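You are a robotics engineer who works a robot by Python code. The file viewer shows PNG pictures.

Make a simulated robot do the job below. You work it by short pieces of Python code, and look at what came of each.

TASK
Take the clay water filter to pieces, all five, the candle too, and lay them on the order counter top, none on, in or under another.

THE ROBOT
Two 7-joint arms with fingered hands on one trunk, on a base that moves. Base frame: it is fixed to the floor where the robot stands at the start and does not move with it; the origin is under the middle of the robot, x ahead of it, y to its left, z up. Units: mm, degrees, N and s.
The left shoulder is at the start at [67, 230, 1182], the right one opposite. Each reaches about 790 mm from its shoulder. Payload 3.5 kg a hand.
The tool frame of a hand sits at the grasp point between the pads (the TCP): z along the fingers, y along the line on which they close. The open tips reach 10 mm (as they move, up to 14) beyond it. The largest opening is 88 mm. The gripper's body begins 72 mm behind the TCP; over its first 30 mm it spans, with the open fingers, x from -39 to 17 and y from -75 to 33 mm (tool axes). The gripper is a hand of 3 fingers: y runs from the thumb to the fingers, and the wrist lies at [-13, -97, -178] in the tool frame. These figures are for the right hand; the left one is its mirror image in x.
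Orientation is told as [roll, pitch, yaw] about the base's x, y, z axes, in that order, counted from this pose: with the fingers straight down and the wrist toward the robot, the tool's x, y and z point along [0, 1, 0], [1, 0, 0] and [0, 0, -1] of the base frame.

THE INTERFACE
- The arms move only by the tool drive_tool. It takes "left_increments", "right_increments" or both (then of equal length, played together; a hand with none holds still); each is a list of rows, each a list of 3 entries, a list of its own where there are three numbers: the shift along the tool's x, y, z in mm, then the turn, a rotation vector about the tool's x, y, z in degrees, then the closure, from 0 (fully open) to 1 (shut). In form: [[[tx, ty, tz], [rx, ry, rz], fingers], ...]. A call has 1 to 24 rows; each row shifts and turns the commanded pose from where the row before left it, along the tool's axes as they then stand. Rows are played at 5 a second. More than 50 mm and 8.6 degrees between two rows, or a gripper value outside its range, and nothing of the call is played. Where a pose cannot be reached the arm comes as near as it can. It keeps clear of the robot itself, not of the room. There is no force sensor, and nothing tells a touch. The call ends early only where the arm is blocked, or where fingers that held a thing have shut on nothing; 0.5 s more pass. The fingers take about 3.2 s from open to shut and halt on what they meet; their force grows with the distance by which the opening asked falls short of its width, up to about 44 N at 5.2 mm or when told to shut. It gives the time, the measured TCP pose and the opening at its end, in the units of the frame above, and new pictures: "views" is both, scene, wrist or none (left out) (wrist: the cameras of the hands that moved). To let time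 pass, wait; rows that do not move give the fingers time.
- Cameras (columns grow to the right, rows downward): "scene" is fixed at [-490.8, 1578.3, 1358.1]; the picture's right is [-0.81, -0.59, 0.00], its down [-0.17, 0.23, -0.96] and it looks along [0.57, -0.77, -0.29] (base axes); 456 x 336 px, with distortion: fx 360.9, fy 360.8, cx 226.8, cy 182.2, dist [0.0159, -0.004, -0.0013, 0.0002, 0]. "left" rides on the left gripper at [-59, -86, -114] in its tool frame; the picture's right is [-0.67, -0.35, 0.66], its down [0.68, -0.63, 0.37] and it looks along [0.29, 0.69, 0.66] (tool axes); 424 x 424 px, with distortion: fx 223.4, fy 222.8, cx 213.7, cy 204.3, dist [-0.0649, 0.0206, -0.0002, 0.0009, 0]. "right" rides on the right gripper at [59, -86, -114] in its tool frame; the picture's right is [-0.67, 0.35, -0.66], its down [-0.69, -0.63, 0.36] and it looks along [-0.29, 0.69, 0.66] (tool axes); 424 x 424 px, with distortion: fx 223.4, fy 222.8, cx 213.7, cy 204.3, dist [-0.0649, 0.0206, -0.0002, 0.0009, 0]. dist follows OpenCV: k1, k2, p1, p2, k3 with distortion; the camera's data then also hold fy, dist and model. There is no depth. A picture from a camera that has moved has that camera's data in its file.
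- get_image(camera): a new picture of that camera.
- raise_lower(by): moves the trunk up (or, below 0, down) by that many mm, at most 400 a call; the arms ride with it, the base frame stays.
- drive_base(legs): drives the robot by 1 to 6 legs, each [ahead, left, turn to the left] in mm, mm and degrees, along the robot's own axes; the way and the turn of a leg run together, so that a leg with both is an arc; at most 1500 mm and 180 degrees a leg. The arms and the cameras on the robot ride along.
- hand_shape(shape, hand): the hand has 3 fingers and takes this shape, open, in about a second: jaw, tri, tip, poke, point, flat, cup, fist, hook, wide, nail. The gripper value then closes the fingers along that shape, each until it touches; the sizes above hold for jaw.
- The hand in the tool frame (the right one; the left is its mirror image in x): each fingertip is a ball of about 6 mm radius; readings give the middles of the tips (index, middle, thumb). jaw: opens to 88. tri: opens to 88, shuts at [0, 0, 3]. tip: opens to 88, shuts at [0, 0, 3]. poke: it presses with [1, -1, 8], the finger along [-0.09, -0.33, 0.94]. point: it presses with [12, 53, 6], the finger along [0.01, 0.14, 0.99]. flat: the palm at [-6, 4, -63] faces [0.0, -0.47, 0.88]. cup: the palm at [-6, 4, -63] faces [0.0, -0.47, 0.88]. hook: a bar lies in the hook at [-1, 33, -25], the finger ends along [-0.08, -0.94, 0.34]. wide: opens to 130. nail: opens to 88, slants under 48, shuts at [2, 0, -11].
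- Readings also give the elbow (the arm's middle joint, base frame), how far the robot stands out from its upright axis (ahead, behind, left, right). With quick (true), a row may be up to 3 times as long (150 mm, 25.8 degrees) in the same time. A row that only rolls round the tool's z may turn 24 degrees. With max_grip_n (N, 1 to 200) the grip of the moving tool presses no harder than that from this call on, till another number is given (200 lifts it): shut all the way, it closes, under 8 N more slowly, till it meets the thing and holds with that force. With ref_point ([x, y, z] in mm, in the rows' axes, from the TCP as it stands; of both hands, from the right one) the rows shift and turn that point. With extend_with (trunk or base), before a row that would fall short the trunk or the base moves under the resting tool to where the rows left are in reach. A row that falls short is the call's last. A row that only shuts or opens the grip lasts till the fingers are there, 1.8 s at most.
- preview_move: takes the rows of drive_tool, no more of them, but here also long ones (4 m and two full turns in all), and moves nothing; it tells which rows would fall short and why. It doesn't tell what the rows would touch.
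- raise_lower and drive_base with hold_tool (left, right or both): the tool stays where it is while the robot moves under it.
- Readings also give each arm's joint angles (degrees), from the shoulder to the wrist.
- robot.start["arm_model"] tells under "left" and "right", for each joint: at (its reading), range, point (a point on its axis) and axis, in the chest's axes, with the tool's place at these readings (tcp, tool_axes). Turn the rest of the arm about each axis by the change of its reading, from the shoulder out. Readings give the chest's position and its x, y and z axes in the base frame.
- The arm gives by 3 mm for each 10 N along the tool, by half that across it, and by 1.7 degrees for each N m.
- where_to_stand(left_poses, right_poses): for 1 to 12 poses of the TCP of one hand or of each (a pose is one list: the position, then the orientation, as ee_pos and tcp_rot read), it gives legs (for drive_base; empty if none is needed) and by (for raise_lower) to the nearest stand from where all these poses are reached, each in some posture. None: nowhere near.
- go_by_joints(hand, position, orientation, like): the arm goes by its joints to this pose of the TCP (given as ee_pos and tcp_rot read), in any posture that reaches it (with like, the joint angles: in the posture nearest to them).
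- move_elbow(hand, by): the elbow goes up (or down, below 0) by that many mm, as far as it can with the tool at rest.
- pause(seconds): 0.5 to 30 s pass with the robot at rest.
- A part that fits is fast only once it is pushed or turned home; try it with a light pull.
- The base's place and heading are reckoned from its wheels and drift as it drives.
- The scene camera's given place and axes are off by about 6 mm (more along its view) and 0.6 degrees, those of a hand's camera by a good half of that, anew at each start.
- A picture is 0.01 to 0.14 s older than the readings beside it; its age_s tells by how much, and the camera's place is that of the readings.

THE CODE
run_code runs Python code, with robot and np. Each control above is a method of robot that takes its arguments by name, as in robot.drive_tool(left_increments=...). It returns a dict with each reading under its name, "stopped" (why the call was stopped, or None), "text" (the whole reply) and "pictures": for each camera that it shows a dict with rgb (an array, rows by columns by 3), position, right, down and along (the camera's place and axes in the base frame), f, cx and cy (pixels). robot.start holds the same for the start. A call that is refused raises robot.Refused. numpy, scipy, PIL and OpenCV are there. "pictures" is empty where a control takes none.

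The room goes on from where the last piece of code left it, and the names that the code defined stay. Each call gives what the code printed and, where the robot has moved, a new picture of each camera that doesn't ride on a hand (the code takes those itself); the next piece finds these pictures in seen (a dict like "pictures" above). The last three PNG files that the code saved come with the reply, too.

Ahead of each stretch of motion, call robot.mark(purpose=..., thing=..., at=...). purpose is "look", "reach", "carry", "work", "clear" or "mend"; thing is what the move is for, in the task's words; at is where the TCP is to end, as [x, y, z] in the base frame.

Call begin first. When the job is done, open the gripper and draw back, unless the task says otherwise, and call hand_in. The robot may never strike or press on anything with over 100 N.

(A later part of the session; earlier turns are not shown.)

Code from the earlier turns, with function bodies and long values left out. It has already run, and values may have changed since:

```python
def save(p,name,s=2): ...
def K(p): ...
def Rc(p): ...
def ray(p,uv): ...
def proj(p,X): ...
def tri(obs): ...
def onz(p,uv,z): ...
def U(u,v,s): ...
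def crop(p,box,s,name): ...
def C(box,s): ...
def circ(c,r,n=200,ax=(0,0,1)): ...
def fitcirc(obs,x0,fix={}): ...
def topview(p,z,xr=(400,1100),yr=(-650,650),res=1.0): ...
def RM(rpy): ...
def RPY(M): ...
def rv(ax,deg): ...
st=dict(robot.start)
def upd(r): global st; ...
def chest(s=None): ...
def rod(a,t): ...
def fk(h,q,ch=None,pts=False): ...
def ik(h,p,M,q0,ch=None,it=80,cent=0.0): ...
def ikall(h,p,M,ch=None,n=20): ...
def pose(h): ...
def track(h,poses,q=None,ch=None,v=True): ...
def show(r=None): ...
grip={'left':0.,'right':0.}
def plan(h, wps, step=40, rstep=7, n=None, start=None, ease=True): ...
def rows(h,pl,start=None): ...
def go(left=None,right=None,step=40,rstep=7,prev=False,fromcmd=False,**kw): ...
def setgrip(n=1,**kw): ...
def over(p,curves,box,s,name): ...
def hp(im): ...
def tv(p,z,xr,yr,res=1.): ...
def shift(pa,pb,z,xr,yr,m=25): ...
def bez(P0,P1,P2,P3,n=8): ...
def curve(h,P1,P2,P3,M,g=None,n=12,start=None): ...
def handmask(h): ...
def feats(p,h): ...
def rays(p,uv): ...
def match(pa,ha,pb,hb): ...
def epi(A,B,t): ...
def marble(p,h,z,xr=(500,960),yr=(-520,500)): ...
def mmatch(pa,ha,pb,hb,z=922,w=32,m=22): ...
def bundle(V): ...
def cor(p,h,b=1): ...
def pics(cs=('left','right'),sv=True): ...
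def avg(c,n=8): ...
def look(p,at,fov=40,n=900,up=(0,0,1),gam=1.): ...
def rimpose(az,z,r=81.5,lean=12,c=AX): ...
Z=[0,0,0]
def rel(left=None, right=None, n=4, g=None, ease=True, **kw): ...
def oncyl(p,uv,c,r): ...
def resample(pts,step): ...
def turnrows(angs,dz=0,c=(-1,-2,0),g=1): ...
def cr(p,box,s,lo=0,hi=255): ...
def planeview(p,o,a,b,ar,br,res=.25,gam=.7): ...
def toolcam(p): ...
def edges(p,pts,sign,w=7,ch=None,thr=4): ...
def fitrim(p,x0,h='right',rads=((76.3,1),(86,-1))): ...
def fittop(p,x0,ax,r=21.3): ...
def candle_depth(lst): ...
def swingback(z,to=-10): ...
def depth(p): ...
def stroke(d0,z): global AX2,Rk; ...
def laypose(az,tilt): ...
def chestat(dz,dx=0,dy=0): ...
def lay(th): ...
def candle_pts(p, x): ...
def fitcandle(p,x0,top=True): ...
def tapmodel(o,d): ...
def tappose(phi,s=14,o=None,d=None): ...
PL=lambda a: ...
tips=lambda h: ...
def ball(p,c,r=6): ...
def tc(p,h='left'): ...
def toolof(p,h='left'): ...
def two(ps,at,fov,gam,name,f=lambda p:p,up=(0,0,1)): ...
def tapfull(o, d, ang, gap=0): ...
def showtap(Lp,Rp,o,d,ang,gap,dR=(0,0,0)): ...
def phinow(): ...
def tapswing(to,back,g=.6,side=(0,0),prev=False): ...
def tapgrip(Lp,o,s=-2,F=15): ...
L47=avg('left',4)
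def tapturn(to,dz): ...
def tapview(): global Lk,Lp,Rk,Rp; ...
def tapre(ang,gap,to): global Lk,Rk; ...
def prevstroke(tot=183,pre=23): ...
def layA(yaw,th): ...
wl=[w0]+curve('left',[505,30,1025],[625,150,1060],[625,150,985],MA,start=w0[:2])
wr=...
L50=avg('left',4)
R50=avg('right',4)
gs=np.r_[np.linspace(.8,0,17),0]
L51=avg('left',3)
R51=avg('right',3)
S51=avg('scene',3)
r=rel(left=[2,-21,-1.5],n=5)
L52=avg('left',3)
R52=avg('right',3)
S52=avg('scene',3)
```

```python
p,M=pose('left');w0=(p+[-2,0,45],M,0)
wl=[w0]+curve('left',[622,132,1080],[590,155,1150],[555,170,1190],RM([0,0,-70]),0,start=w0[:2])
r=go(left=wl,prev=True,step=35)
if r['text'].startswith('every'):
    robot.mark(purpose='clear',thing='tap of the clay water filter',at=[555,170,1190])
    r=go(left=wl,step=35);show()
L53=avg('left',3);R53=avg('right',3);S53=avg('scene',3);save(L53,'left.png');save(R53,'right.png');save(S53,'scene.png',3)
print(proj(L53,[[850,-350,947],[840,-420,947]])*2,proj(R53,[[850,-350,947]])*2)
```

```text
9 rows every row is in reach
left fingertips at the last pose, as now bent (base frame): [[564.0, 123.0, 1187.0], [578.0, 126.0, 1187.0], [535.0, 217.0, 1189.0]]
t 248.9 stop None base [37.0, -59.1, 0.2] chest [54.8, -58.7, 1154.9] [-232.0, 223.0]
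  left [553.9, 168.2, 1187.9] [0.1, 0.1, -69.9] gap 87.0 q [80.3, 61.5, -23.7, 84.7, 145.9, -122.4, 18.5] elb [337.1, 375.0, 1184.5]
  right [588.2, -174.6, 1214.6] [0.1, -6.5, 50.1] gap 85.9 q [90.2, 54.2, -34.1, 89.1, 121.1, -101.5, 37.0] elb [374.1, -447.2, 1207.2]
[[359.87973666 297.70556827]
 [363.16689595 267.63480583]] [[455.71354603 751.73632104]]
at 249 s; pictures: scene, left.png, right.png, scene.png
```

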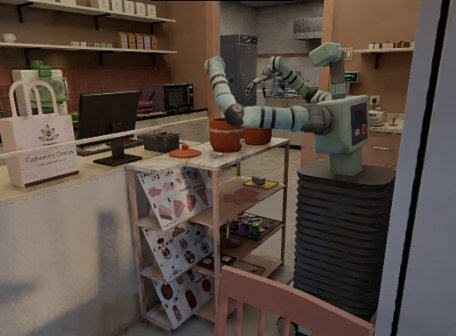

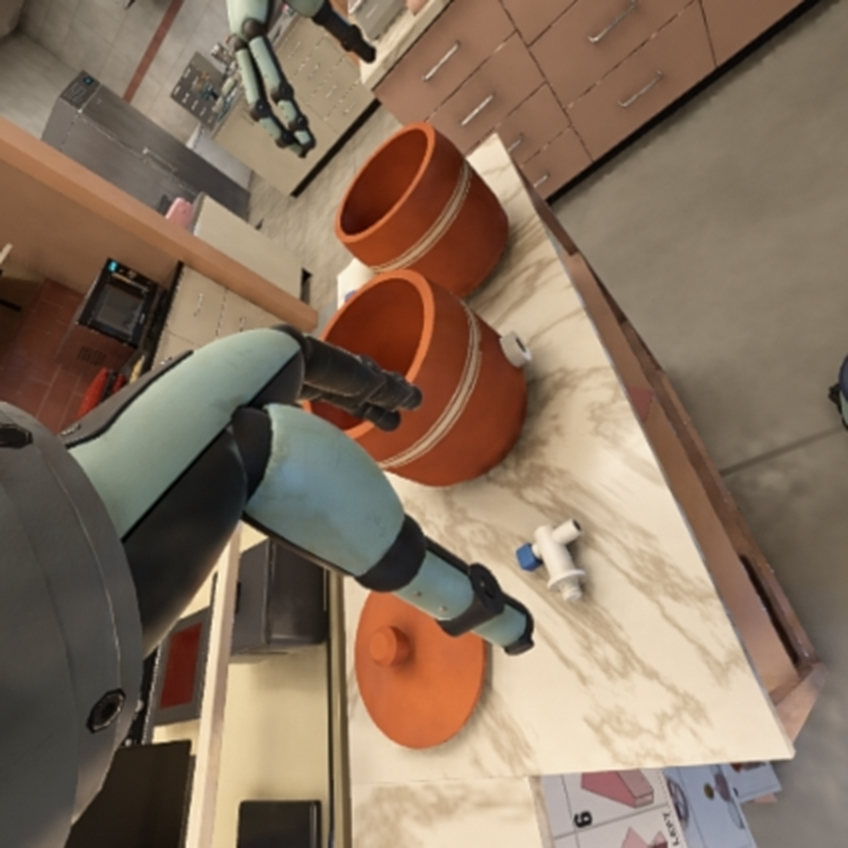

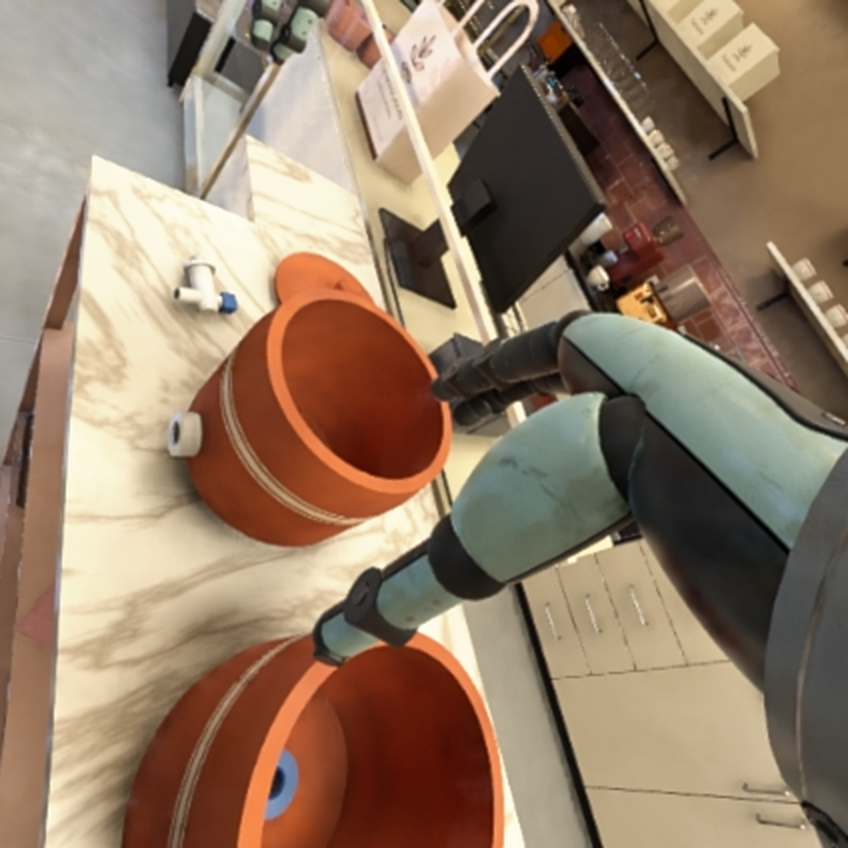

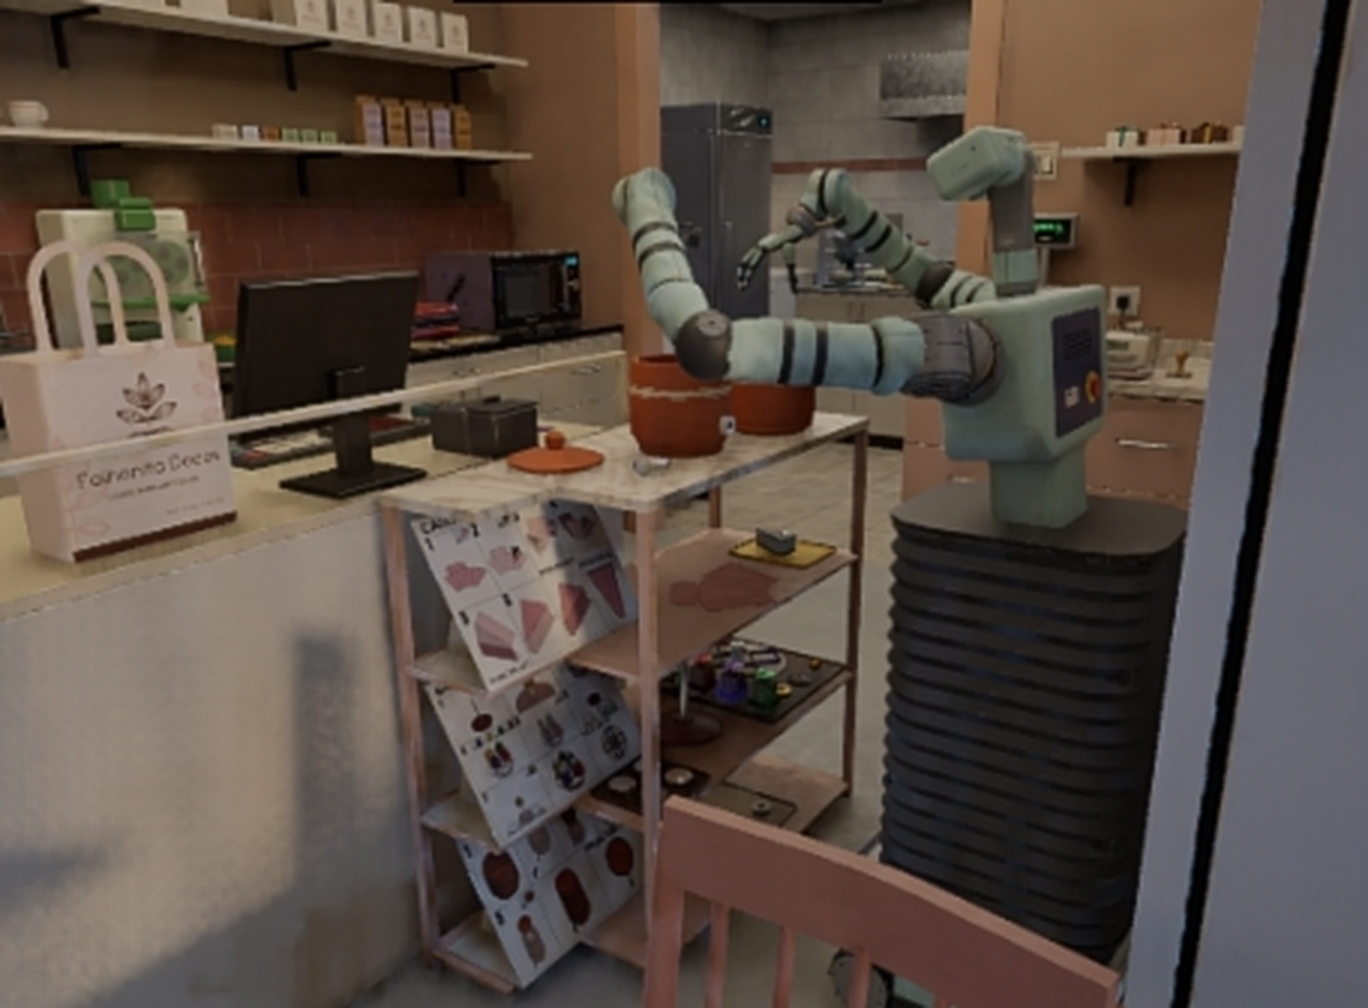

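```python
c=np.array([851.8,-350.5,947]);a=np.array([np.cos(np.radians(81.6)),np.sin(np.radians(81.6)),0])
cm=[circ(c+a*14.5,26.3,40,a),circ(c-a*93.5,21.3,40,a)]
for p,nm in((L53,'a.png'),(L47,'b.png')):
    v=look(p,c,16,600,gam=1.2 if p is L53 else .7);over(v,cm,(0,0,600,600),1,nm)
```

```text
at 249 s; pictures: a.png, b.png
```

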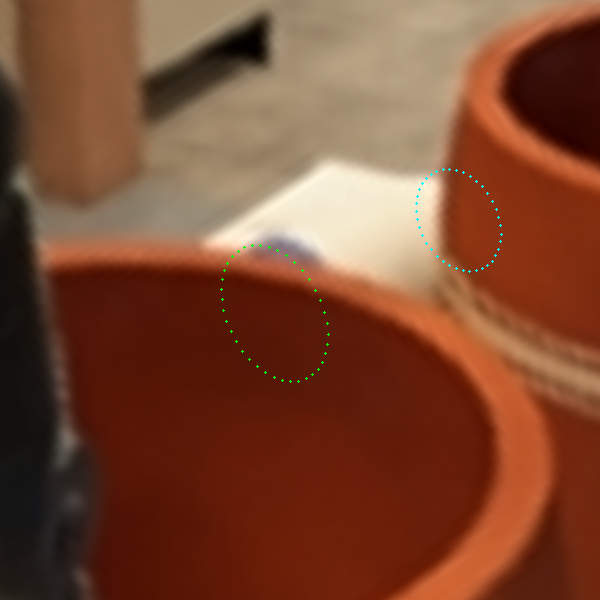

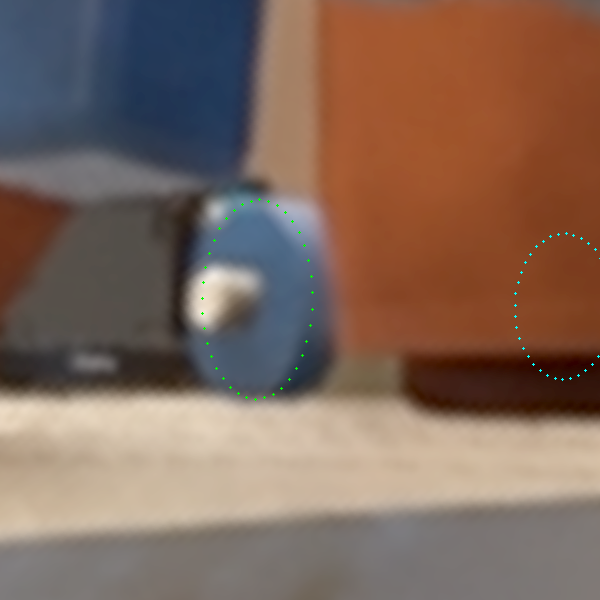

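Request:
hand_in()

```text
Handed in.
```

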